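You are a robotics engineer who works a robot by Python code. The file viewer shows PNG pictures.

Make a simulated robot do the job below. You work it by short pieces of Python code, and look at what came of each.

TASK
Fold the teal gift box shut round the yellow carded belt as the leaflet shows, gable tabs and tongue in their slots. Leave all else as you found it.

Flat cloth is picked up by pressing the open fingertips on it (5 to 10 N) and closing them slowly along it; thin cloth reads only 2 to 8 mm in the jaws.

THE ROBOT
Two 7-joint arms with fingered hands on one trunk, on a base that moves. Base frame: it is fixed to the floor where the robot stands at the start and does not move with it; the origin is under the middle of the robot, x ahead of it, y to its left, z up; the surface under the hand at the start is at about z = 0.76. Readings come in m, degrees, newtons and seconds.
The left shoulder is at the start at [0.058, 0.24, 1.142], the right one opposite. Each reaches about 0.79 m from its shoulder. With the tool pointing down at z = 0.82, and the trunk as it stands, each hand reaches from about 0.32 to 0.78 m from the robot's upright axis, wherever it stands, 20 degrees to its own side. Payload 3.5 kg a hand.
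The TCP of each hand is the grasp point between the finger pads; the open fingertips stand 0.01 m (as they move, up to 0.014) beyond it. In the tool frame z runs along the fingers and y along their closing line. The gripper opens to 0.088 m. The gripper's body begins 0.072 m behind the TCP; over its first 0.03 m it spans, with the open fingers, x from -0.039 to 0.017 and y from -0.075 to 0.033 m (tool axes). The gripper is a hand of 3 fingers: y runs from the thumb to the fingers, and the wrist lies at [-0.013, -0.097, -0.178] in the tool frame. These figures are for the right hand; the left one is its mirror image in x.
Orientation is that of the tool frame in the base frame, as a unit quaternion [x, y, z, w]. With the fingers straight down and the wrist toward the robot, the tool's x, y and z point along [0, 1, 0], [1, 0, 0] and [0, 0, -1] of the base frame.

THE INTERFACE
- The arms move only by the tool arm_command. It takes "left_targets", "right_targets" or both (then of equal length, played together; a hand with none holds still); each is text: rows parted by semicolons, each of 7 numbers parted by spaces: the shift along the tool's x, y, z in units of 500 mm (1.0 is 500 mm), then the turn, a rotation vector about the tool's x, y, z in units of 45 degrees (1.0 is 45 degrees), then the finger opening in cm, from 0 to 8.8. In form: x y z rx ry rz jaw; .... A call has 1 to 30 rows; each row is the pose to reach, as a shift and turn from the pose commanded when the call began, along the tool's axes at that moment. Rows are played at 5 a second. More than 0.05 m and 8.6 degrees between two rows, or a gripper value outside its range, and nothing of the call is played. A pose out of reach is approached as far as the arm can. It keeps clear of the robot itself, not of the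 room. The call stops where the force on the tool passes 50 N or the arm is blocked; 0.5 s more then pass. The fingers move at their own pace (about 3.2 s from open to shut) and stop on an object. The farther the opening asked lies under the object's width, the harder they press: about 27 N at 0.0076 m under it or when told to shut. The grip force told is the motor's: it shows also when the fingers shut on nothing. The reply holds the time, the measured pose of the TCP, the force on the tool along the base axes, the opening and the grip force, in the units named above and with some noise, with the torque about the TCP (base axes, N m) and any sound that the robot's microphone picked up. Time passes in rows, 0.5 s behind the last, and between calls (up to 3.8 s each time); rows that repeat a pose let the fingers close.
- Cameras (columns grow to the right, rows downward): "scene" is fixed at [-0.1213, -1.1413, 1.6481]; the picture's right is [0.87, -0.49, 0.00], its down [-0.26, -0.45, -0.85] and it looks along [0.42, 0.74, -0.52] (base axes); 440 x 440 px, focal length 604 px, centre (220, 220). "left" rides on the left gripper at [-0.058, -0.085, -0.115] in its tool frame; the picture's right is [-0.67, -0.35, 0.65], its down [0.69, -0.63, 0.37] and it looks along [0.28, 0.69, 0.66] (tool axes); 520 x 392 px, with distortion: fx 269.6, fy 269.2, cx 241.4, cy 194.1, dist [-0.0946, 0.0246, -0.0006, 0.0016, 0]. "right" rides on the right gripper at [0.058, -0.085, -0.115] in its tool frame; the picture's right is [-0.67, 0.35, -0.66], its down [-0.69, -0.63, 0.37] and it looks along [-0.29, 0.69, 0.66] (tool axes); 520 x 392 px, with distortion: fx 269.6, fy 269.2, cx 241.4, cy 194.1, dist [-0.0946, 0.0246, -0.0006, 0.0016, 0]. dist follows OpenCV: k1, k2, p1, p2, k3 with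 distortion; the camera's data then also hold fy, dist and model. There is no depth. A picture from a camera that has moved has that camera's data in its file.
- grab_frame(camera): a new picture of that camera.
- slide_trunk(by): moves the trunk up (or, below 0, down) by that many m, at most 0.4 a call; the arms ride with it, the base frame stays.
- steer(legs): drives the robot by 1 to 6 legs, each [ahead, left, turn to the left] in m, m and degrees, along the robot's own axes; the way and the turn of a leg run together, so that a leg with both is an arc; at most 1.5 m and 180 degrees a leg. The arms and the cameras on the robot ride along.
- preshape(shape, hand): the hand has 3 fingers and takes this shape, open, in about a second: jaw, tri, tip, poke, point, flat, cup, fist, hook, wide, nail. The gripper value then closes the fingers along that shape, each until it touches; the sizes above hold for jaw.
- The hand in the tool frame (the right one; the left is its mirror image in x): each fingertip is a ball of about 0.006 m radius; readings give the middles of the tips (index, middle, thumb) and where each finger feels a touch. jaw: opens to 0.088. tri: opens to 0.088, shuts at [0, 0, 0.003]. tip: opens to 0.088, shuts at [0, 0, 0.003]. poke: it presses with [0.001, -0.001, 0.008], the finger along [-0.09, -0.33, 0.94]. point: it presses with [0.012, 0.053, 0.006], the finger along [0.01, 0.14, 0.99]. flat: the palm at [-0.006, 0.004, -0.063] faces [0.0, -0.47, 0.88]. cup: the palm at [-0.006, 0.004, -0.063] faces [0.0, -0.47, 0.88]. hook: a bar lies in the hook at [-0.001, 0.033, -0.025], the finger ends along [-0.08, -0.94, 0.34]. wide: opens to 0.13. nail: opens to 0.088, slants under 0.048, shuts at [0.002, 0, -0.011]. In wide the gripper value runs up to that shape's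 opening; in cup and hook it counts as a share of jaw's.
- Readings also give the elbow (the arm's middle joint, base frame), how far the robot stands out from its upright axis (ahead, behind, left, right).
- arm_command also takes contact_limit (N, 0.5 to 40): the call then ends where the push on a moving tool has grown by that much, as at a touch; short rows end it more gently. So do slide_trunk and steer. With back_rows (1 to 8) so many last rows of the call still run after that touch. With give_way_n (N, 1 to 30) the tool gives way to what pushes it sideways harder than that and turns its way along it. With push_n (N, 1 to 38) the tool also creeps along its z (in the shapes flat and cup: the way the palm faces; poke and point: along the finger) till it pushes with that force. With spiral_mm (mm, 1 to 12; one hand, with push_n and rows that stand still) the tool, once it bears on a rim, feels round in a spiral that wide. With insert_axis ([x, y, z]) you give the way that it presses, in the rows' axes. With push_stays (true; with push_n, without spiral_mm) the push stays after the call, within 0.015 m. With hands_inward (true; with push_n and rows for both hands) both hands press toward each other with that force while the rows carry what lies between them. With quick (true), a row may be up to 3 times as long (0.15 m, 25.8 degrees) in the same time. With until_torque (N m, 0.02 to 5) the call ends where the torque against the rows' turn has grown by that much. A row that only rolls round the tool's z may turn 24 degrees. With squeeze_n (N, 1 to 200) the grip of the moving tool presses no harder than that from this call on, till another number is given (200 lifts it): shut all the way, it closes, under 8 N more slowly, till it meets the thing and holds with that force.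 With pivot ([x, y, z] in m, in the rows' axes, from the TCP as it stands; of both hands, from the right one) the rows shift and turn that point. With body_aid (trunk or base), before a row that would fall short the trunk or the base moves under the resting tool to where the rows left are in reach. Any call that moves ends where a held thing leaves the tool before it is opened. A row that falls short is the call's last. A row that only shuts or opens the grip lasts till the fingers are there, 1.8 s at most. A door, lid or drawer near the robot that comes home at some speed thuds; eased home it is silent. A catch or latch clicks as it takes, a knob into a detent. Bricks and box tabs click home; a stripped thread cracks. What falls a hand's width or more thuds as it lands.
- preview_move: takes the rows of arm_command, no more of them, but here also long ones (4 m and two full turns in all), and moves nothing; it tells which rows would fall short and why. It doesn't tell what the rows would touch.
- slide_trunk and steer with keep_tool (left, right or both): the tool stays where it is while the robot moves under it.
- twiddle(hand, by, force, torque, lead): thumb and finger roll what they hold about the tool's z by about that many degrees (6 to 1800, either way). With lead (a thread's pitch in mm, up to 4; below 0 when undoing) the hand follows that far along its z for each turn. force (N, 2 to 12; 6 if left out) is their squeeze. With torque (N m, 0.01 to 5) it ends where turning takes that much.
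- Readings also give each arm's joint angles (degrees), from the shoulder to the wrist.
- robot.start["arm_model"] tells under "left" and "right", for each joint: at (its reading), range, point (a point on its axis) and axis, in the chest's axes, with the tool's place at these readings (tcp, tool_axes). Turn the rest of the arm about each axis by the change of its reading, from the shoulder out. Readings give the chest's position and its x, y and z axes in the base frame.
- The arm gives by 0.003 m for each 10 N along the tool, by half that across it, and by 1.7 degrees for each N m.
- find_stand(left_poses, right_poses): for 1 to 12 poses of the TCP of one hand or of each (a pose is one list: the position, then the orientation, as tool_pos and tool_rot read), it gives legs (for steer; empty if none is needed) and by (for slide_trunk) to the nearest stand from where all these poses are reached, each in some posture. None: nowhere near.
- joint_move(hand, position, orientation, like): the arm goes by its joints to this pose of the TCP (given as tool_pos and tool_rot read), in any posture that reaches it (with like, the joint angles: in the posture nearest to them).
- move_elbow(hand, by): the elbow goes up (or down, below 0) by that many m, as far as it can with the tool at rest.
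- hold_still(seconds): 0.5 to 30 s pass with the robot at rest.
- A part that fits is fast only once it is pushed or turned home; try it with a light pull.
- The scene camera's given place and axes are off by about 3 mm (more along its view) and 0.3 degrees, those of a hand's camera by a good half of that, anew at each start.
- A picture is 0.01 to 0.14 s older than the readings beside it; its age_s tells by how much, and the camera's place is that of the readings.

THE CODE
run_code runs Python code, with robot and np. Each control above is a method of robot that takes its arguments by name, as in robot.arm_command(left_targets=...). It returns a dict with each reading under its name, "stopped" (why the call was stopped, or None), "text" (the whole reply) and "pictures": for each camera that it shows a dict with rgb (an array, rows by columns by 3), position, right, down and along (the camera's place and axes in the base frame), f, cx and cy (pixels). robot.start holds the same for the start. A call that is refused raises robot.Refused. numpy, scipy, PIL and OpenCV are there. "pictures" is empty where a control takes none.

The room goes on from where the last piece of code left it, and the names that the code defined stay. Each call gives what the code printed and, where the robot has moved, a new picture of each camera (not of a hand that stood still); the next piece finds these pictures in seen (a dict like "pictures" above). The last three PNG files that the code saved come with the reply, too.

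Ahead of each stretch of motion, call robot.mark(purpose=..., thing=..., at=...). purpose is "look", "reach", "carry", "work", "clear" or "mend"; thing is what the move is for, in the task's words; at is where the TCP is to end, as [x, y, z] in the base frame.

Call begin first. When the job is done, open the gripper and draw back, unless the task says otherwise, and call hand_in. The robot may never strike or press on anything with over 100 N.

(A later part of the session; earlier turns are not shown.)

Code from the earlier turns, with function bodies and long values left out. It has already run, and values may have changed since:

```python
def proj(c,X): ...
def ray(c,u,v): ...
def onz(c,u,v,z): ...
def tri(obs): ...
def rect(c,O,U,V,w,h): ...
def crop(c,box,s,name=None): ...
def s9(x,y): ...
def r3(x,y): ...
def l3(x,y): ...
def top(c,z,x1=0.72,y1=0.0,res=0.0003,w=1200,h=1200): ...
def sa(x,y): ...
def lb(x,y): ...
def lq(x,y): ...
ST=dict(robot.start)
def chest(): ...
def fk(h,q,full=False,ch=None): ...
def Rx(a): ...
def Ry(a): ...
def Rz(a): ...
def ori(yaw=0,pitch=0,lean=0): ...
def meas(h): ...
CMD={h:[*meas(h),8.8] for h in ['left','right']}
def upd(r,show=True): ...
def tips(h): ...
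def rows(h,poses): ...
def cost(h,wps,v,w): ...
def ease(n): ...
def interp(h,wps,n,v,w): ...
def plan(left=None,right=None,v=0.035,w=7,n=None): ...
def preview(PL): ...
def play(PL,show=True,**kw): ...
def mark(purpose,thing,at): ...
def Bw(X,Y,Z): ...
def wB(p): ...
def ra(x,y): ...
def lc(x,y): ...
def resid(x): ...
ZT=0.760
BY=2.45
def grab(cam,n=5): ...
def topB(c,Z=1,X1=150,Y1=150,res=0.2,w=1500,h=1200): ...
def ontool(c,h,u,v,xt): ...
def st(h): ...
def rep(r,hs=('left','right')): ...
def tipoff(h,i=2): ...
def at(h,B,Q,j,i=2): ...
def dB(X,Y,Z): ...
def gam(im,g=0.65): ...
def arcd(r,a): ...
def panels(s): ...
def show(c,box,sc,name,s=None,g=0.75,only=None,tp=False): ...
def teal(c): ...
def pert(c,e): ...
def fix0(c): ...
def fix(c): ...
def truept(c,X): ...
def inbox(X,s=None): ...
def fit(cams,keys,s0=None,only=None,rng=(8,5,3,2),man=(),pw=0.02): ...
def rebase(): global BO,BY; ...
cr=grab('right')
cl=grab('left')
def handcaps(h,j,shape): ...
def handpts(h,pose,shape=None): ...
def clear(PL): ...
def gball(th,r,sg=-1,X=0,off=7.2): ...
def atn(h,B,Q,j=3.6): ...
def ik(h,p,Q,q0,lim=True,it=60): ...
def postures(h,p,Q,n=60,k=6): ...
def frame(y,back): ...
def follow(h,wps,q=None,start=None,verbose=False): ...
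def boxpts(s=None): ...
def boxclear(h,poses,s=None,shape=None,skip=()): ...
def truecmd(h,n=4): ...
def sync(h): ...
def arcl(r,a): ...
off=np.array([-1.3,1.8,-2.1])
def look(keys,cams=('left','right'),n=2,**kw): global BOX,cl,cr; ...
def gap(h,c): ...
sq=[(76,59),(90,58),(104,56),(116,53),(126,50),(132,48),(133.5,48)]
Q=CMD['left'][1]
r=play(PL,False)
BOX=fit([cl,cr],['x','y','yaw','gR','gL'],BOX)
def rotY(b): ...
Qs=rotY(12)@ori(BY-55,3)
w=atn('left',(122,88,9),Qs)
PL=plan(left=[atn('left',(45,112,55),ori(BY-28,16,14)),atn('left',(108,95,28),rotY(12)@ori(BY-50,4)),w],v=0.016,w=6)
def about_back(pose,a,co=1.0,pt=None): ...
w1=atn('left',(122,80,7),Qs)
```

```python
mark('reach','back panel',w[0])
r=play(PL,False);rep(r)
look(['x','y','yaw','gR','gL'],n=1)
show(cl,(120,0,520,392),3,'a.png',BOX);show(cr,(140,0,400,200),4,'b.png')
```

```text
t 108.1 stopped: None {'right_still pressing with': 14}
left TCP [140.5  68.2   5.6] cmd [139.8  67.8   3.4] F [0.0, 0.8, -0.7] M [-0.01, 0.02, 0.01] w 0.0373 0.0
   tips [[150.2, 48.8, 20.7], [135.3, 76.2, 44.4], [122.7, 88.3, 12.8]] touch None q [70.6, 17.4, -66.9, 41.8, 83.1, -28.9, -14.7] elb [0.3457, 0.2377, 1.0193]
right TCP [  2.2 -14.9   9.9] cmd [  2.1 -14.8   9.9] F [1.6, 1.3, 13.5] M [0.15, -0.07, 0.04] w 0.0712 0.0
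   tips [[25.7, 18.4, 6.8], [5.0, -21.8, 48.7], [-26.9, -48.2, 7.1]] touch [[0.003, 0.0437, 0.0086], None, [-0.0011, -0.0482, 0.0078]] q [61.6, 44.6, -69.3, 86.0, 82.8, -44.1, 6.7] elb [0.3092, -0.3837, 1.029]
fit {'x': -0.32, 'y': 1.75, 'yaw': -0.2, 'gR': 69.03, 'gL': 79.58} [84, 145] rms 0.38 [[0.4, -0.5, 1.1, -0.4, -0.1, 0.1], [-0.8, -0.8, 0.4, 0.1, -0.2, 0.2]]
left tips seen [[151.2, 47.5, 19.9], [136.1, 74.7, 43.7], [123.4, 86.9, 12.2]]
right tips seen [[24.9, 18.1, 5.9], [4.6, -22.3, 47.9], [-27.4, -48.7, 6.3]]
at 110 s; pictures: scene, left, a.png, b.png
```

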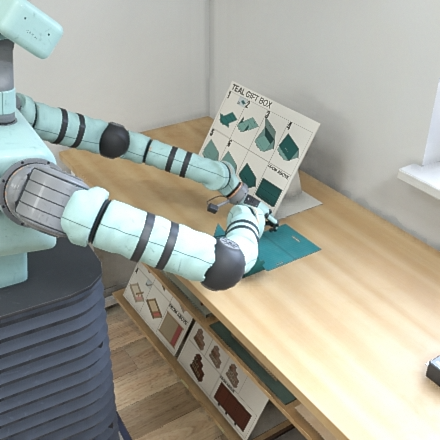

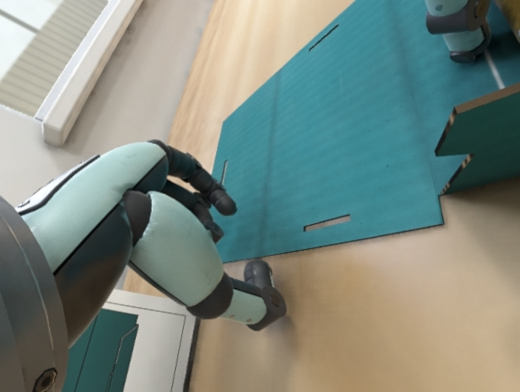

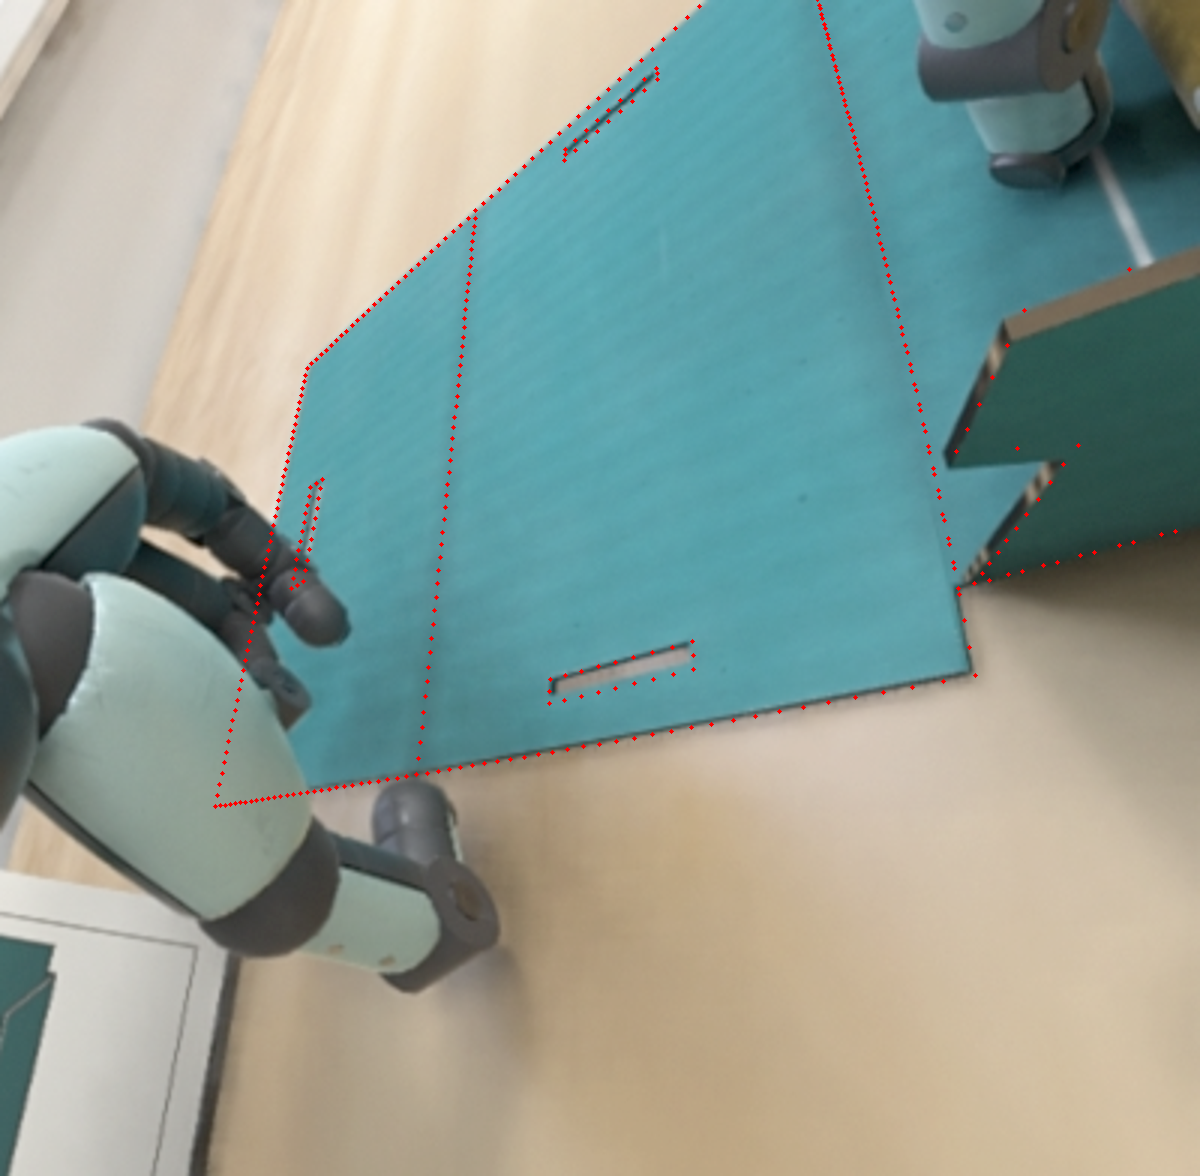

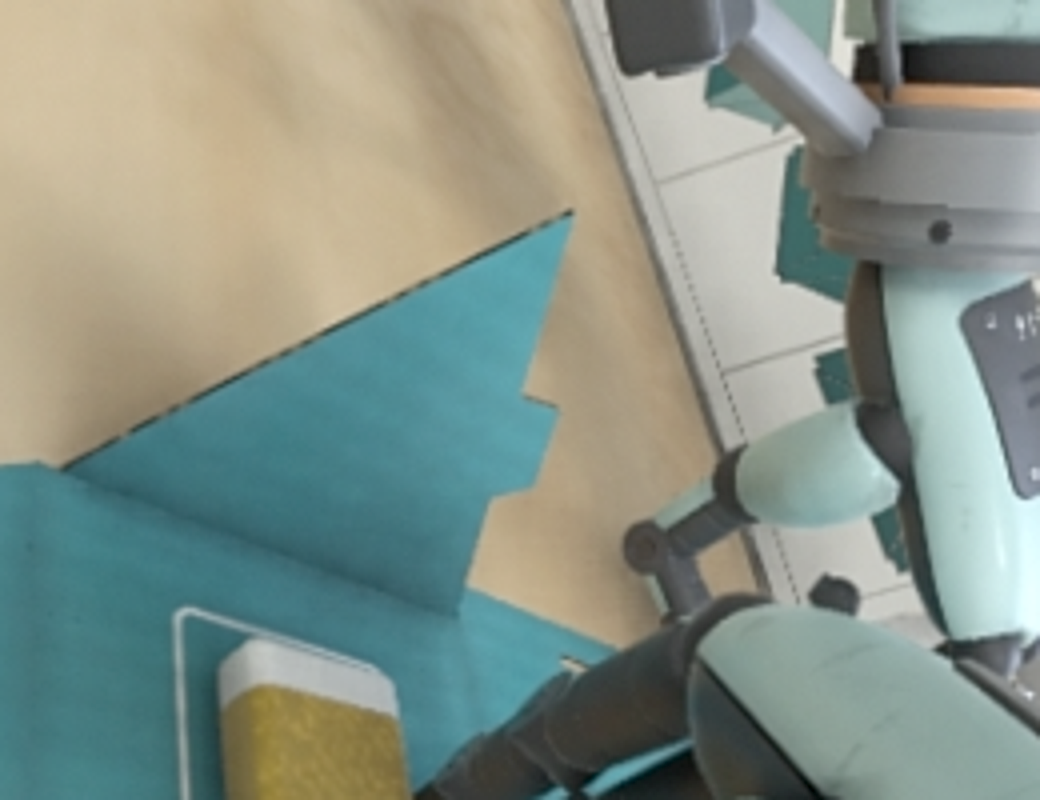

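```python
def sync(h):
    CMD[h][0]=truecmd(h,1)
p,Q,j=CMD['left']
P_=[p+dB(0,-y_,-z_) for y_,z_ in [(0.3,2),(0.8,3.5),(1.5,4),(2.5,4),(4,4),(5.5,4),(7,4),(8.3,4),(9.3,4),(9.8,4),(9.8,4),(9.8,4)]]
mark('work','back panel',P_[-1])
r=play({'left':[(x_,Q,j) for x_ in P_]},False,push_n=3,push_stays=True,insert_axis=(Q.T@[0,0,-1.]).round(4).tolist());rep(r)
look(['x','y','yaw','gR','gL'],n=1)
show(cl,(180,160,380,350),6,'a.png')
```

```text
left true cmd [140.5  58.1  -1.1] mine [139.8  58.   -0.6] meas [140.8  59.2   0. ]
t 113.4 stopped: None {'left_mean force': [1.02, 3.7, 3.04], 'left_still pressing with': 3, 'right_mean force': [0.96, 0.36, 14.1], 'right_still pressing with': 14}
left TCP [140.8  59.2   0. ] cmd [140.5  58.1  -1.1] F [1.3, 4.0, 2.4] M [0.05, 0.03, -0.11] w 0.0372 0.0
   tips [[150.4, 39.8, 15.1], [135.6, 67.3, 38.8], [124.3, 80.8, 6.3]] touch [None, None, [-0.0041, -0.0248, -0.0057]] q [70.9, 14.6, -66.0, 37.9, 84.6, -28.7, -17.9] elb [0.345, 0.2241, 1.0148]
right TCP [  1.8 -14.6   9.9] cmd [  2.1 -14.8   9.9] F [0.6, -0.3, 14.5] M [0.19, -0.06, 0.1] w 0.0714 0.2
   tips [[25.3, 16.1, 6.4], [4.6, -21.5, 48.7], [-27.2, -47.9, 7.1]] touch [[0.0027, 0.044, 0.009], None, [-0.0008, -0.0485, 0.0079]] q [61.5, 44.6, -69.3, 86.0, 82.8, -44.0, 6.5] elb [0.309, -0.3846, 1.0292]
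fit {'x': -0.82, 'y': 0.17, 'yaw': -1.23, 'gR': 69.16, 'gL': 79.63} [75, 145] rms 0.39 [[0.2, -0.3, 1.1, -0.3, 0.0, 0.0], [-1.3, -0.4, 0.6, 0.0, -0.3, 0.0]]
left tips seen [[151.2, 42.9, 14.1], [135.8, 69.9, 37.9], [124.0, 83.3, 5.5]]
right tips seen [[24.5, 17.4, 4.8], [4.8, -20.7, 47.2], [-26.6, -47.8, 5.7]]
at 116 s; pictures: scene, left, a.png
```

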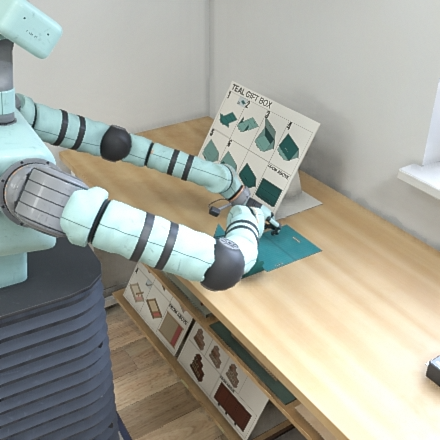

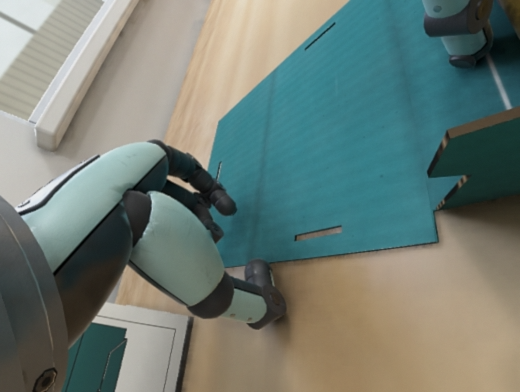

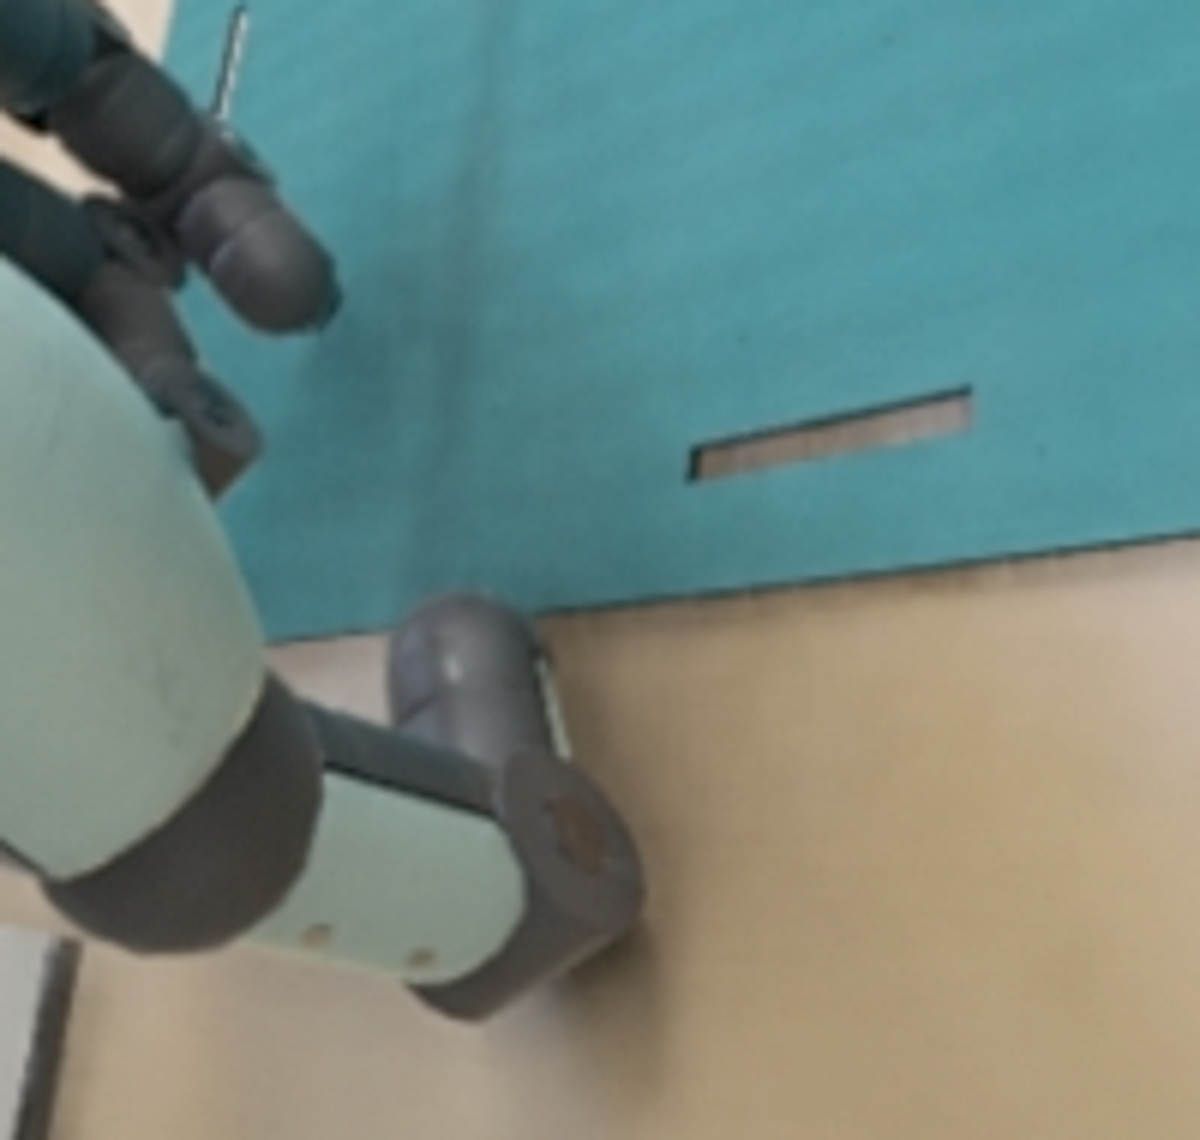

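```python
BOX=fit([cl,cr],['x','y','yaw','gR','gL'],BOX,rng=(5,3,2))
print(inbox(truept(cl,tips('left'))).round(1),ST['left_fingertips'])
show(cl,(120,0,520,392),3,'a.png',BOX);show(cr,(40,0,400,392),3,'b.png',BOX)
print((proj(fix0(cl),tips('left'))+.5-[180,160])*6)
cf=fix0(cl);print(wB(onz(cf,180+560/6-.5,160+612/6-.5,ZT+0.0012)),wB(onz(cf,180+1190/6-.5,160+540/6-.5,ZT+0.0012)))
```

```text
fit {'x': -0.84, 'y': 0.17, 'yaw': -1.23, 'gR': 69.14, 'gL': 79.66} [75, 145] rms 0.38 [[0.2, -0.3, 1.1, -0.3, 0.0, 0.0], [-1.3, -0.4, 0.6, 0.0, -0.3, 0.1]]
[[151.3  42.9  14.1]
 [135.8  69.9  37.9]
 [124.1  83.3   5.5]] [[-0.0009, 0.0238, -0.0114], [0.0071, -0.0026, -0.0392], [0.0002, -0.0256, -0.0111]]
[[258.28538323 289.40374033]
 [ 47.3091142  461.96699365]
 [441.4962483  712.39061975]]
[116.94879112  72.3125715    1.2       ] [64.32617502 73.97666626  1.2       ]
at 116 s; pictures: a.png, b.png
```

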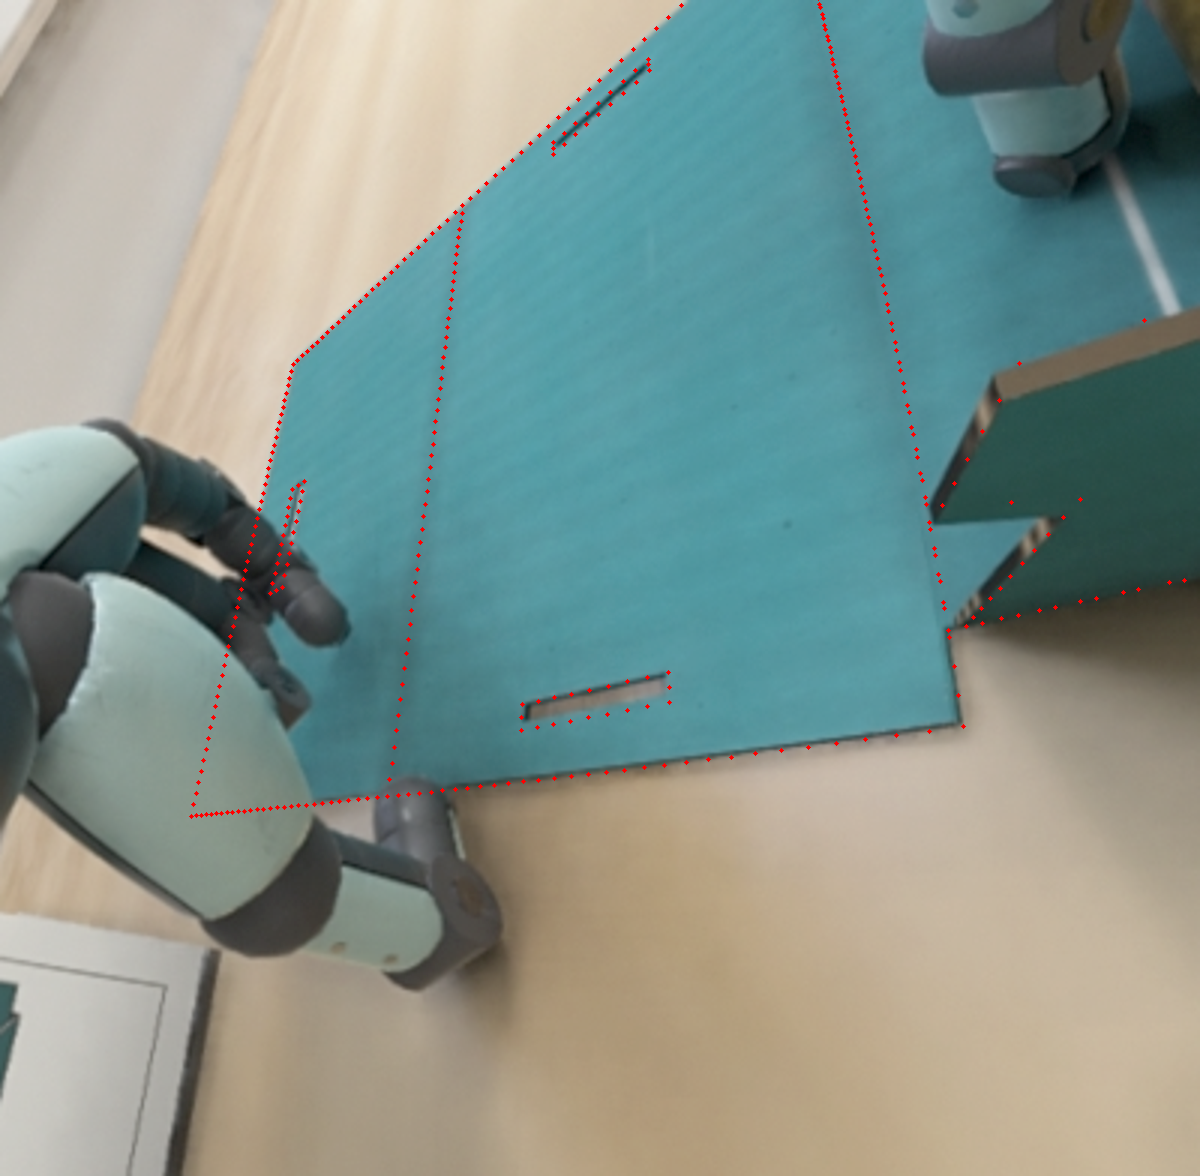

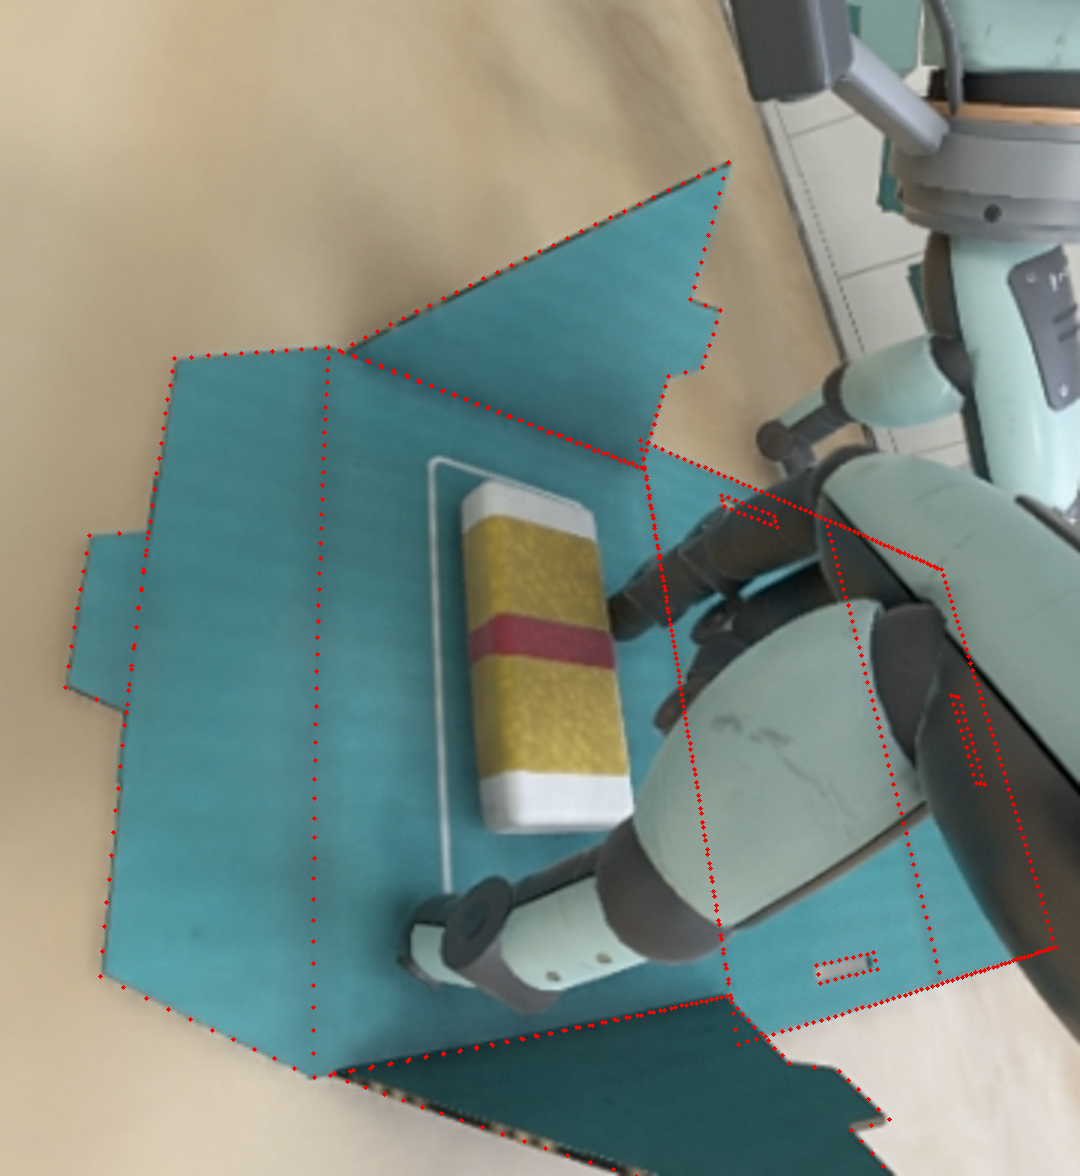

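```python
rebase()
p,Q,j=CMD['left']
PL={'left':[about_back((p,Q,j),a) for a in [0.3,1.2,3,6,9.5,13,16.5,20,23.5,26.5,29,30]]}
pv=preview(PL)
if 'every row' in pv['text']:
    mark('work','back panel',PL['left'][-1][0])
    r=play(PL,False,push_n=2,push_stays=True,insert_axis=(Q.T@dB(0,-1000,0)).round(4).tolist());rep(r)
    BOX['back']=30
    cl=grab('left',1);cr=grab('right',1);cs=grab('scene',1)
    show(cl,(120,0,520,392),3,'a.png',BOX);show(cr,(40,0,440,392),3,'b.png',BOX);show(cs,(190,170,340,300),7,'c.png',BOX)
```

```text
every row is in reach
left fingertips at the last pose, as now bent (base frame): [[0.661, -0.024, 0.824], [0.634, 0.002, 0.837], [0.638, 0.013, 0.802]]
left true cmd [128.5  56.9  46.1] mine [128.3  61.   46.6] meas [127.1  58.   45.7]
t 120.8 stopped: None {'left_still pressing with': 2, 'right_still pressing with': 14}
left TCP [127.1  58.   45.7] cmd [128.5  56.9  46.1] F [-0.6, 0.5, -0.8] M [0.07, 0.03, 0.03] w 0.0372 0.1
   tips [[128.3, 38.8, 63.8], [103.1, 65.8, 76.6], [108.6, 77.1, 43.4]] touch None q [49.6, 16.0, -44.8, 68.1, 3.9, -25.2, 16.5] elb [0.2838, 0.2675, 0.9355]
right TCP [  3.1 -15.4  10.2] cmd [  3.3 -14.9   9.9] F [-0.3, 0.4, 14.1] M [0.28, -0.12, -0.01] w 0.0718 0.1
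   tips [[24.6, 16.2, 7.2], [6.0, -22.3, 49.0], [-26.1, -48.4, 9.2]] touch [[0.0031, 0.043, 0.009], None, [0.0017, -0.0482, 0.0086]] q [61.5, 44.7, -69.2, 86.0, 82.7, -43.9, 6.7] elb [0.309, -0.3846, 1.0292]
at 124 s; pictures: scene, left, a.png, b.png, c.png
```

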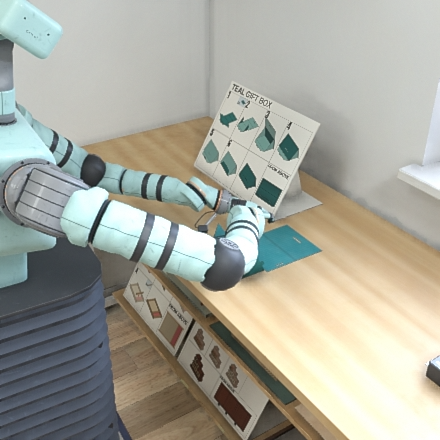

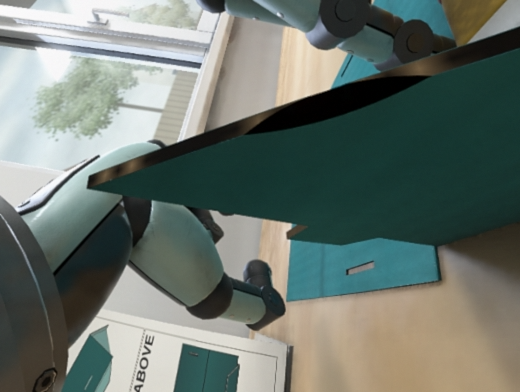

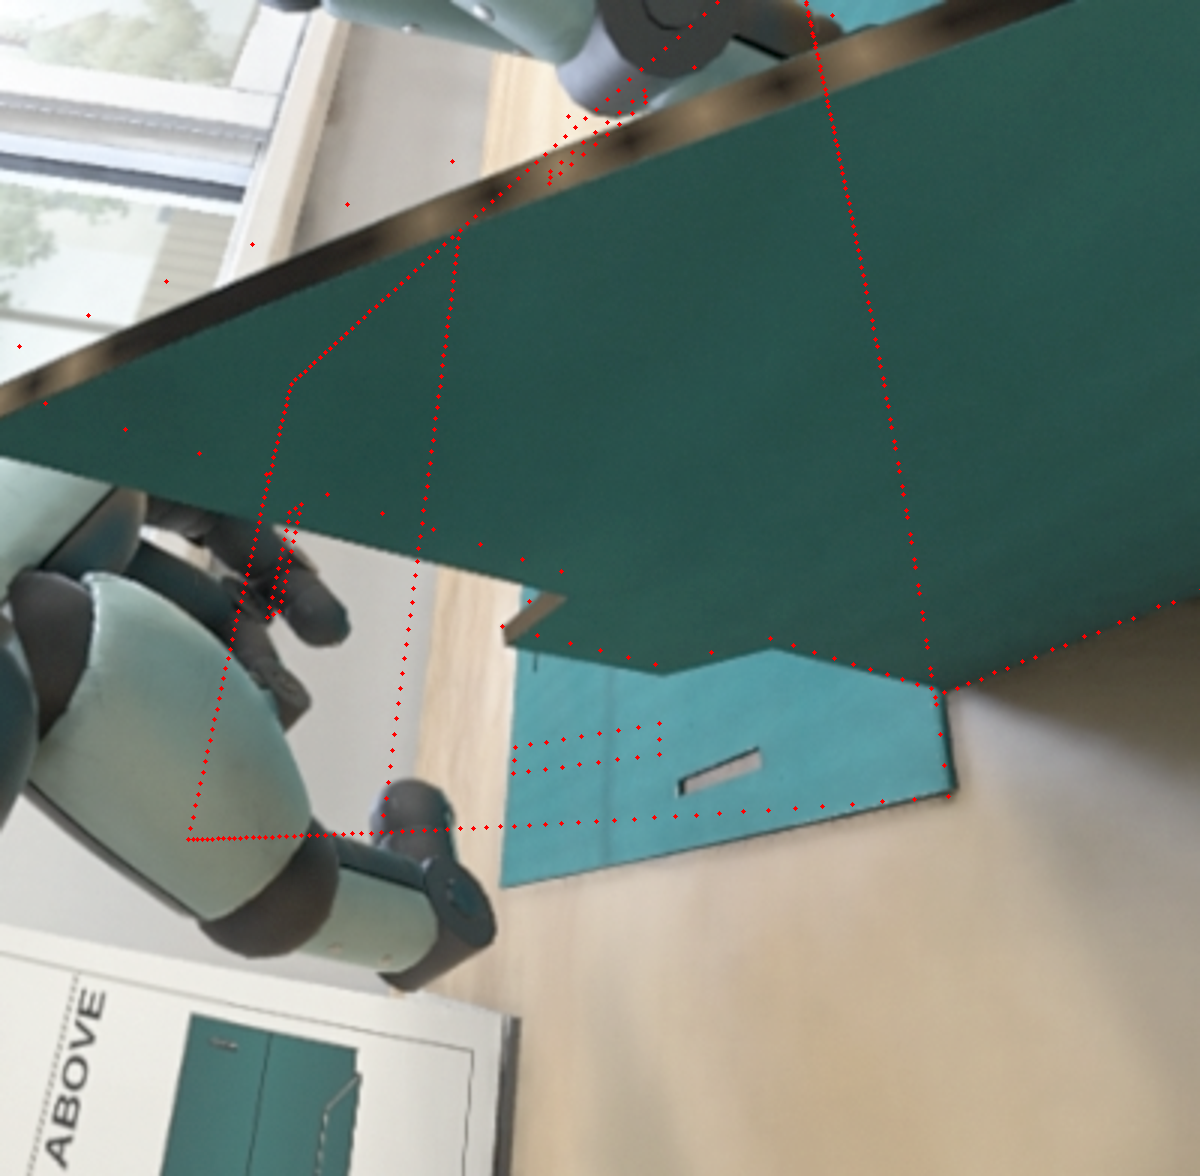

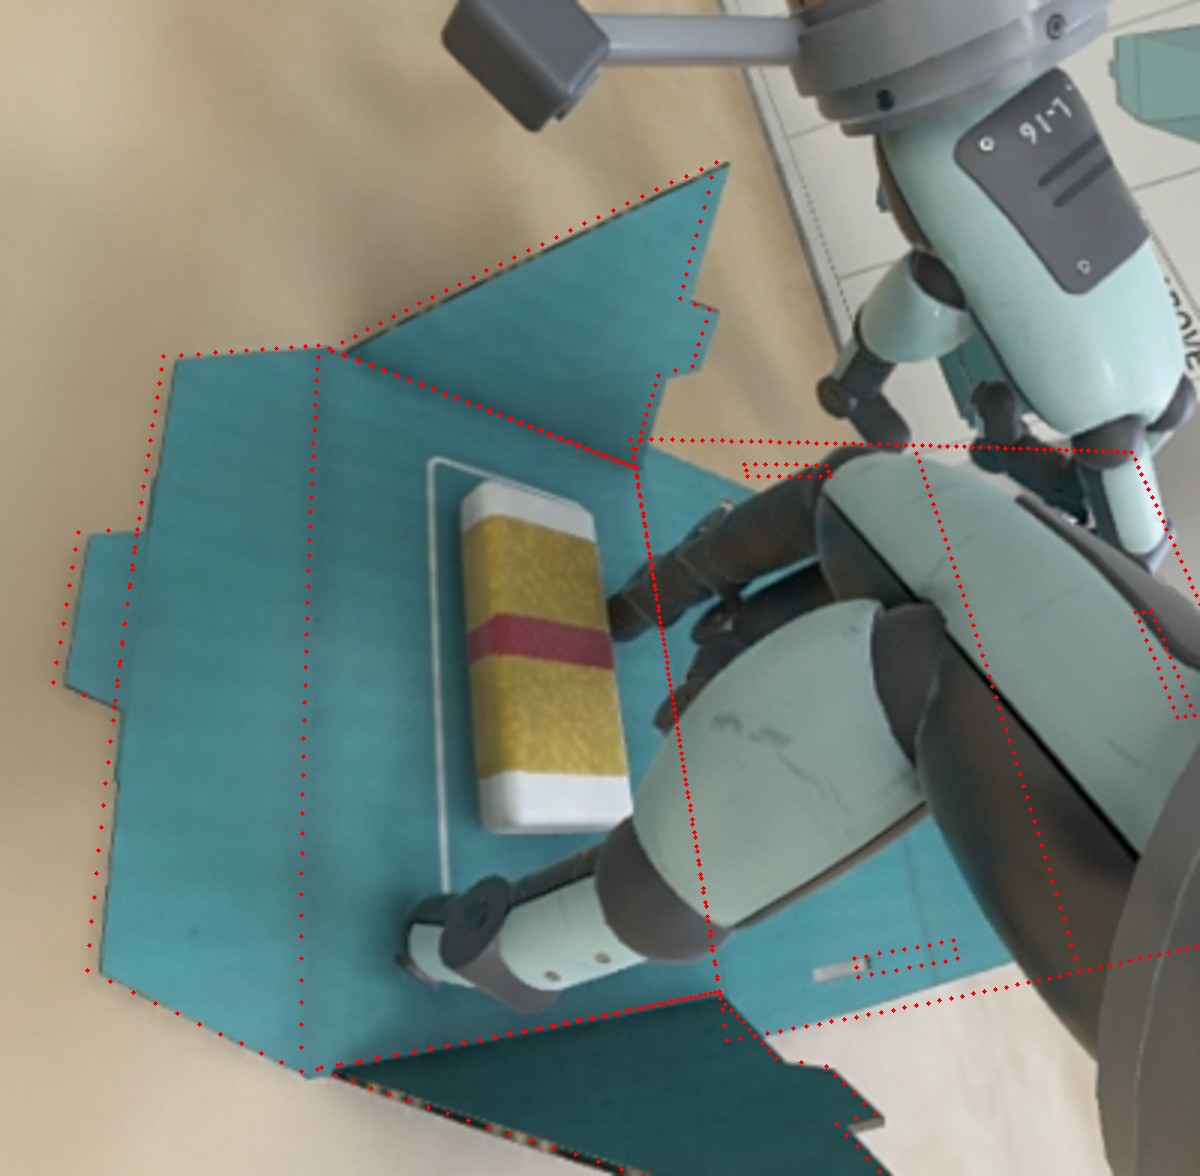

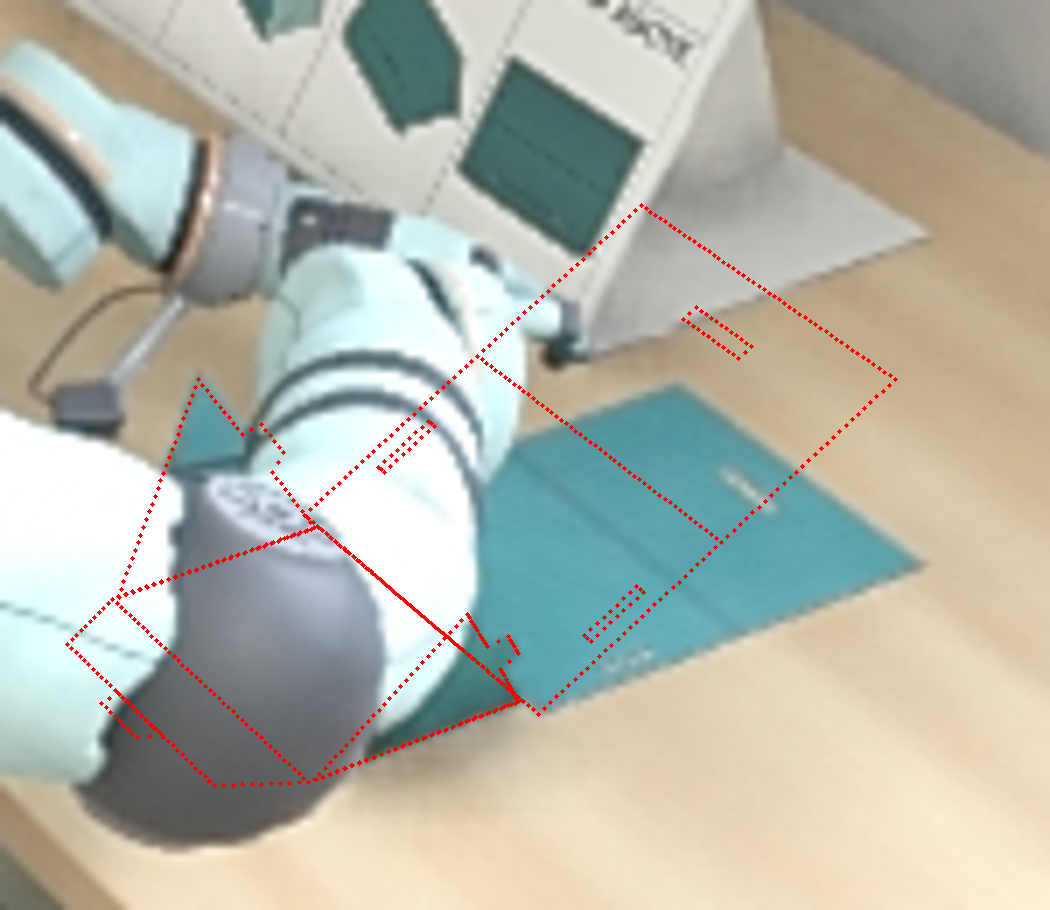

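```python
BOX['back']=0
c_=grab('left',1);CMD['left'][0]=truecmd('left',1);print(wB(c_['position']))
p,Q,j=CMD['left']
QU=frame((1,-0.22,-0.08),(0.1,0.78,0.62))
w=(Bw(85,112,30),QU,3.6)
PL=plan(left=[(p+dB(0,30,4),Q,3.6),w],v=0.012,w=7.5)
clear(PL);boxclear('left',PL['left']);follow('left',[w]);pv=preview(PL)
if 'every row' in pv['text']:
    mark('mend','back panel',w[0])
    r=play(PL,False);rep(r)
    look(['x','y','yaw','gR','gL'],n=1)
```

```text
left true cmd [128.   45.3  46.1] mine [128.5  56.9  46.1] meas [127.1  58.   45.7]
[-23.57434319  84.25193702  59.1       ]
hand-hand [52, 59, 66, 75, 85, 94, 99, 101, 101, 101, 101, 100, 99, 98, 96, 95, 95]
left table [34, 36, 37, 37, 38, 39, 39, 40, 41, 41, 41, 40, 39, 37, 35, 30, 27]
left box ['gL/11:5', 'gL/11:14', 'gL/11:24', 'gL/11:28', 'gL/11:31', 'gL/11:37', 'gL/11:44', 'gL/11:53', 'back/0:56', 'back/0:58', 'back/0:59', 'back/3:57', 'back/3:55', 'back/3:52', 'back/3:50', 'back/3:47', 'back/3:45']
left [51.0, 26.0, -40.0, 57.0, 104.0, -43.0, 23.0] err 0.0002 [0.29 0.31 0.96]
every row is in reach
left fingertips at the last pose, as now bent (base frame): [[0.638, 0.046, 0.796], [0.617, 0.077, 0.809], [0.591, 0.055, 0.8]]
t 131.4 stopped: None {'right_still pressing with': 14}
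left TCP [ 85.4 111.5  29.3] cmd [ 85. 112.  30.] F [-0.7, -0.5, 0.2] M [0.02, 0.02, 0.02] w 0.0372 0.1
   tips [[110.9, 114.6, 35.3], [91.6, 146.4, 47.8], [64.5, 125.2, 38.9]] touch None q [52.1, 27.8, -43.6, 58.1, 105.8, -39.7, 22.6] elb [0.2961, 0.321, 0.9633]
right TCP [  1.6 -16.2   9.1] cmd [  3.3 -14.9   9.9] F [0.3, -0.7, 13.5] M [0.2, -0.12, -0.01] w 0.0723 0.0
   tips [[24.7, 16.1, 6.0], [4.5, -23.0, 47.9], [-27.9, -48.6, 6.9]] touch [[0.0034, 0.0431, 0.0082], None, [0.0005, -0.0463, 0.0084]] q [61.5, 44.8, -69.3, 86.2, 82.6, -44.0, 6.8] elb [0.309, -0.3846, 1.0292]
fit {'x': 0.69, 'y': 0.7, 'yaw': -0.05, 'gR': 68.9, 'gL': 79.93} [129, 145] rms 0.44 [[1.0, 0.5, 1.0, -0.3, -0.3, 0.3], [-0.8, -0.6, 1.5, 0.1, -0.2, 0.1]]
left tips seen [[109.8, 113.8, 33.8], [90.5, 145.5, 46.5], [63.4, 124.3, 37.5]]
right tips seen [[23.6, 17.1, 4.3], [3.8, -22.1, 46.3], [-28.7, -47.7, 5.4]]
at 133 s; pictures: scene, left
```

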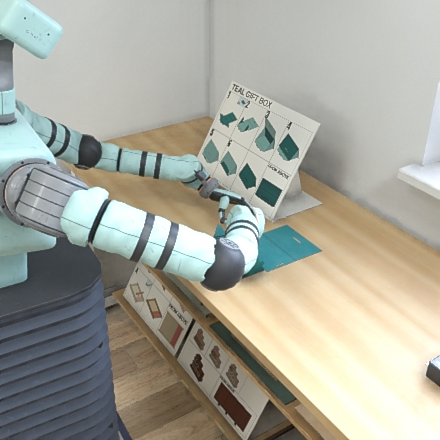

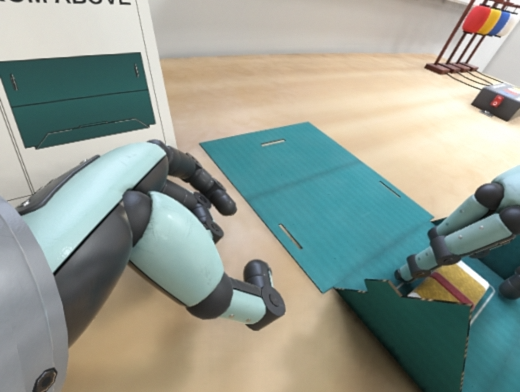

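```python
rebase()
CMD['right']=[None,meas('right')[1],8.0];CMD['right'][0]=meas('right')[0];CMD['right'][0]=truecmd('right',1)
p,Q,j=CMD['right']
QP=ori(BY+90,-4)
top_=(Bw(-5,72,100),QP,8.0)
PL=plan(right=[(p+dB(0,0,45),ori(BY+60),8.0),(Bw(-3,12,95),ori(BY+75,-2),8.0),top_],v=0.022,w=7)
clear(PL);boxclear('right',PL['right']);pv=preview(PL)
if 'every row' in pv['text']:
    mark('reach','left gable',Bw(-5,75,55))
    r=play(PL,False)
    for h in ('right','left'):
        upd(robot.preshape(shape='tip',hand=h),False);CMD[h][2]=8.8
    PL=plan(right=[(Bw(-5,75,55),QP,2.2)],left=[(Bw(88,100,16),QU,4.6)],n=11);clear(PL)
    r=play(PL,False);rep(r)
    look(['x','y','yaw','gR','gL'],n=1)
    show(cl,(120,0,520,392),3,'a.png',BOX);show(cr,(40,0,440,392),3,'b.png',BOX)
```

```text
right true cmd [  0.2 -18.1   3.8] mine [  0.9 -16.9   9.1] meas [  0.9 -16.9   9.1]
hand-hand [95, 94, 95, 94, 87, 77, 66, 57, 49]
right table [3, 21, 41, 63, 80, 84, 86, 86, 86]
right box ['floor/0:3', 'gR/0:11', 'gR/0:18', 'gR/0:33', 'gL/3:27', 'gL/3:15', 'gL/3:15', 'gL/3:28', 'gL/3:37']
every row is in reach
right fingertips at the last pose, as now bent (base frame): [[0.524, 0.04, 0.852], [0.532, 0.002, 0.898], [0.523, -0.042, 0.861]]
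hand-hand [49, 48, 47, 45, 44, 43, 43, 42, 41, 41, 41]
left table [18, 17, 15, 14, 12, 11, 9, 8, 6, 5, 4]
right table [86, 83, 78, 73, 68, 63, 59, 54, 49, 45, 43]
t 144.3 stopped: None {}
left TCP [89.2 99.8 16.9] cmd [ 88. 100.  16.] F [0.1, 0.8, 0.2] M [0.04, -0.03, -0.01] w 0.0449 0.0
   tips [[116.4, 91.6, 12.8], [94.9, 135.3, 36.0], [59.4, 104.0, 17.2]] touch None q [52.7, 24.4, -42.8, 53.5, 106.4, -39.5, 19.0] elb [0.2984, 0.3045, 0.9596]
right TCP [-4.3 76.3 53.4] cmd [-5. 75. 55.] F [0.6, 0.0, 0.5] M [-0.04, 0.04, 0.0] w 0.0221 0.0
   tips [[-5.0, 93.1, 48.6], [3.3, 76.7, 93.2], [-4.2, 58.2, 52.4]] touch None q [73.1, 28.5, -67.5, 69.7, 113.2, -68.8, -27.2] elb [0.3527, -0.2909, 1.0476]
fit {'x': -1.69, 'y': 0.07, 'yaw': -0.08, 'gR': 73.93, 'gL': 78.78} [130, 71] rms 0.35 [[0.5, 0.1, 0.4, -0.2, -0.3, 0.3], [0.2, -0.3, 0.5, 0.1, 0.1, -0.0]]
left tips seen [[117.9, 92.2, 11.9], [96.4, 135.7, 35.5], [60.9, 104.5, 16.4]]
right tips seen [[-3.4, 94.1, 48.7], [4.9, 77.6, 93.4], [-2.5, 59.1, 52.5]]
at 144 s; pictures: scene, right, left, a.png, b.png
```

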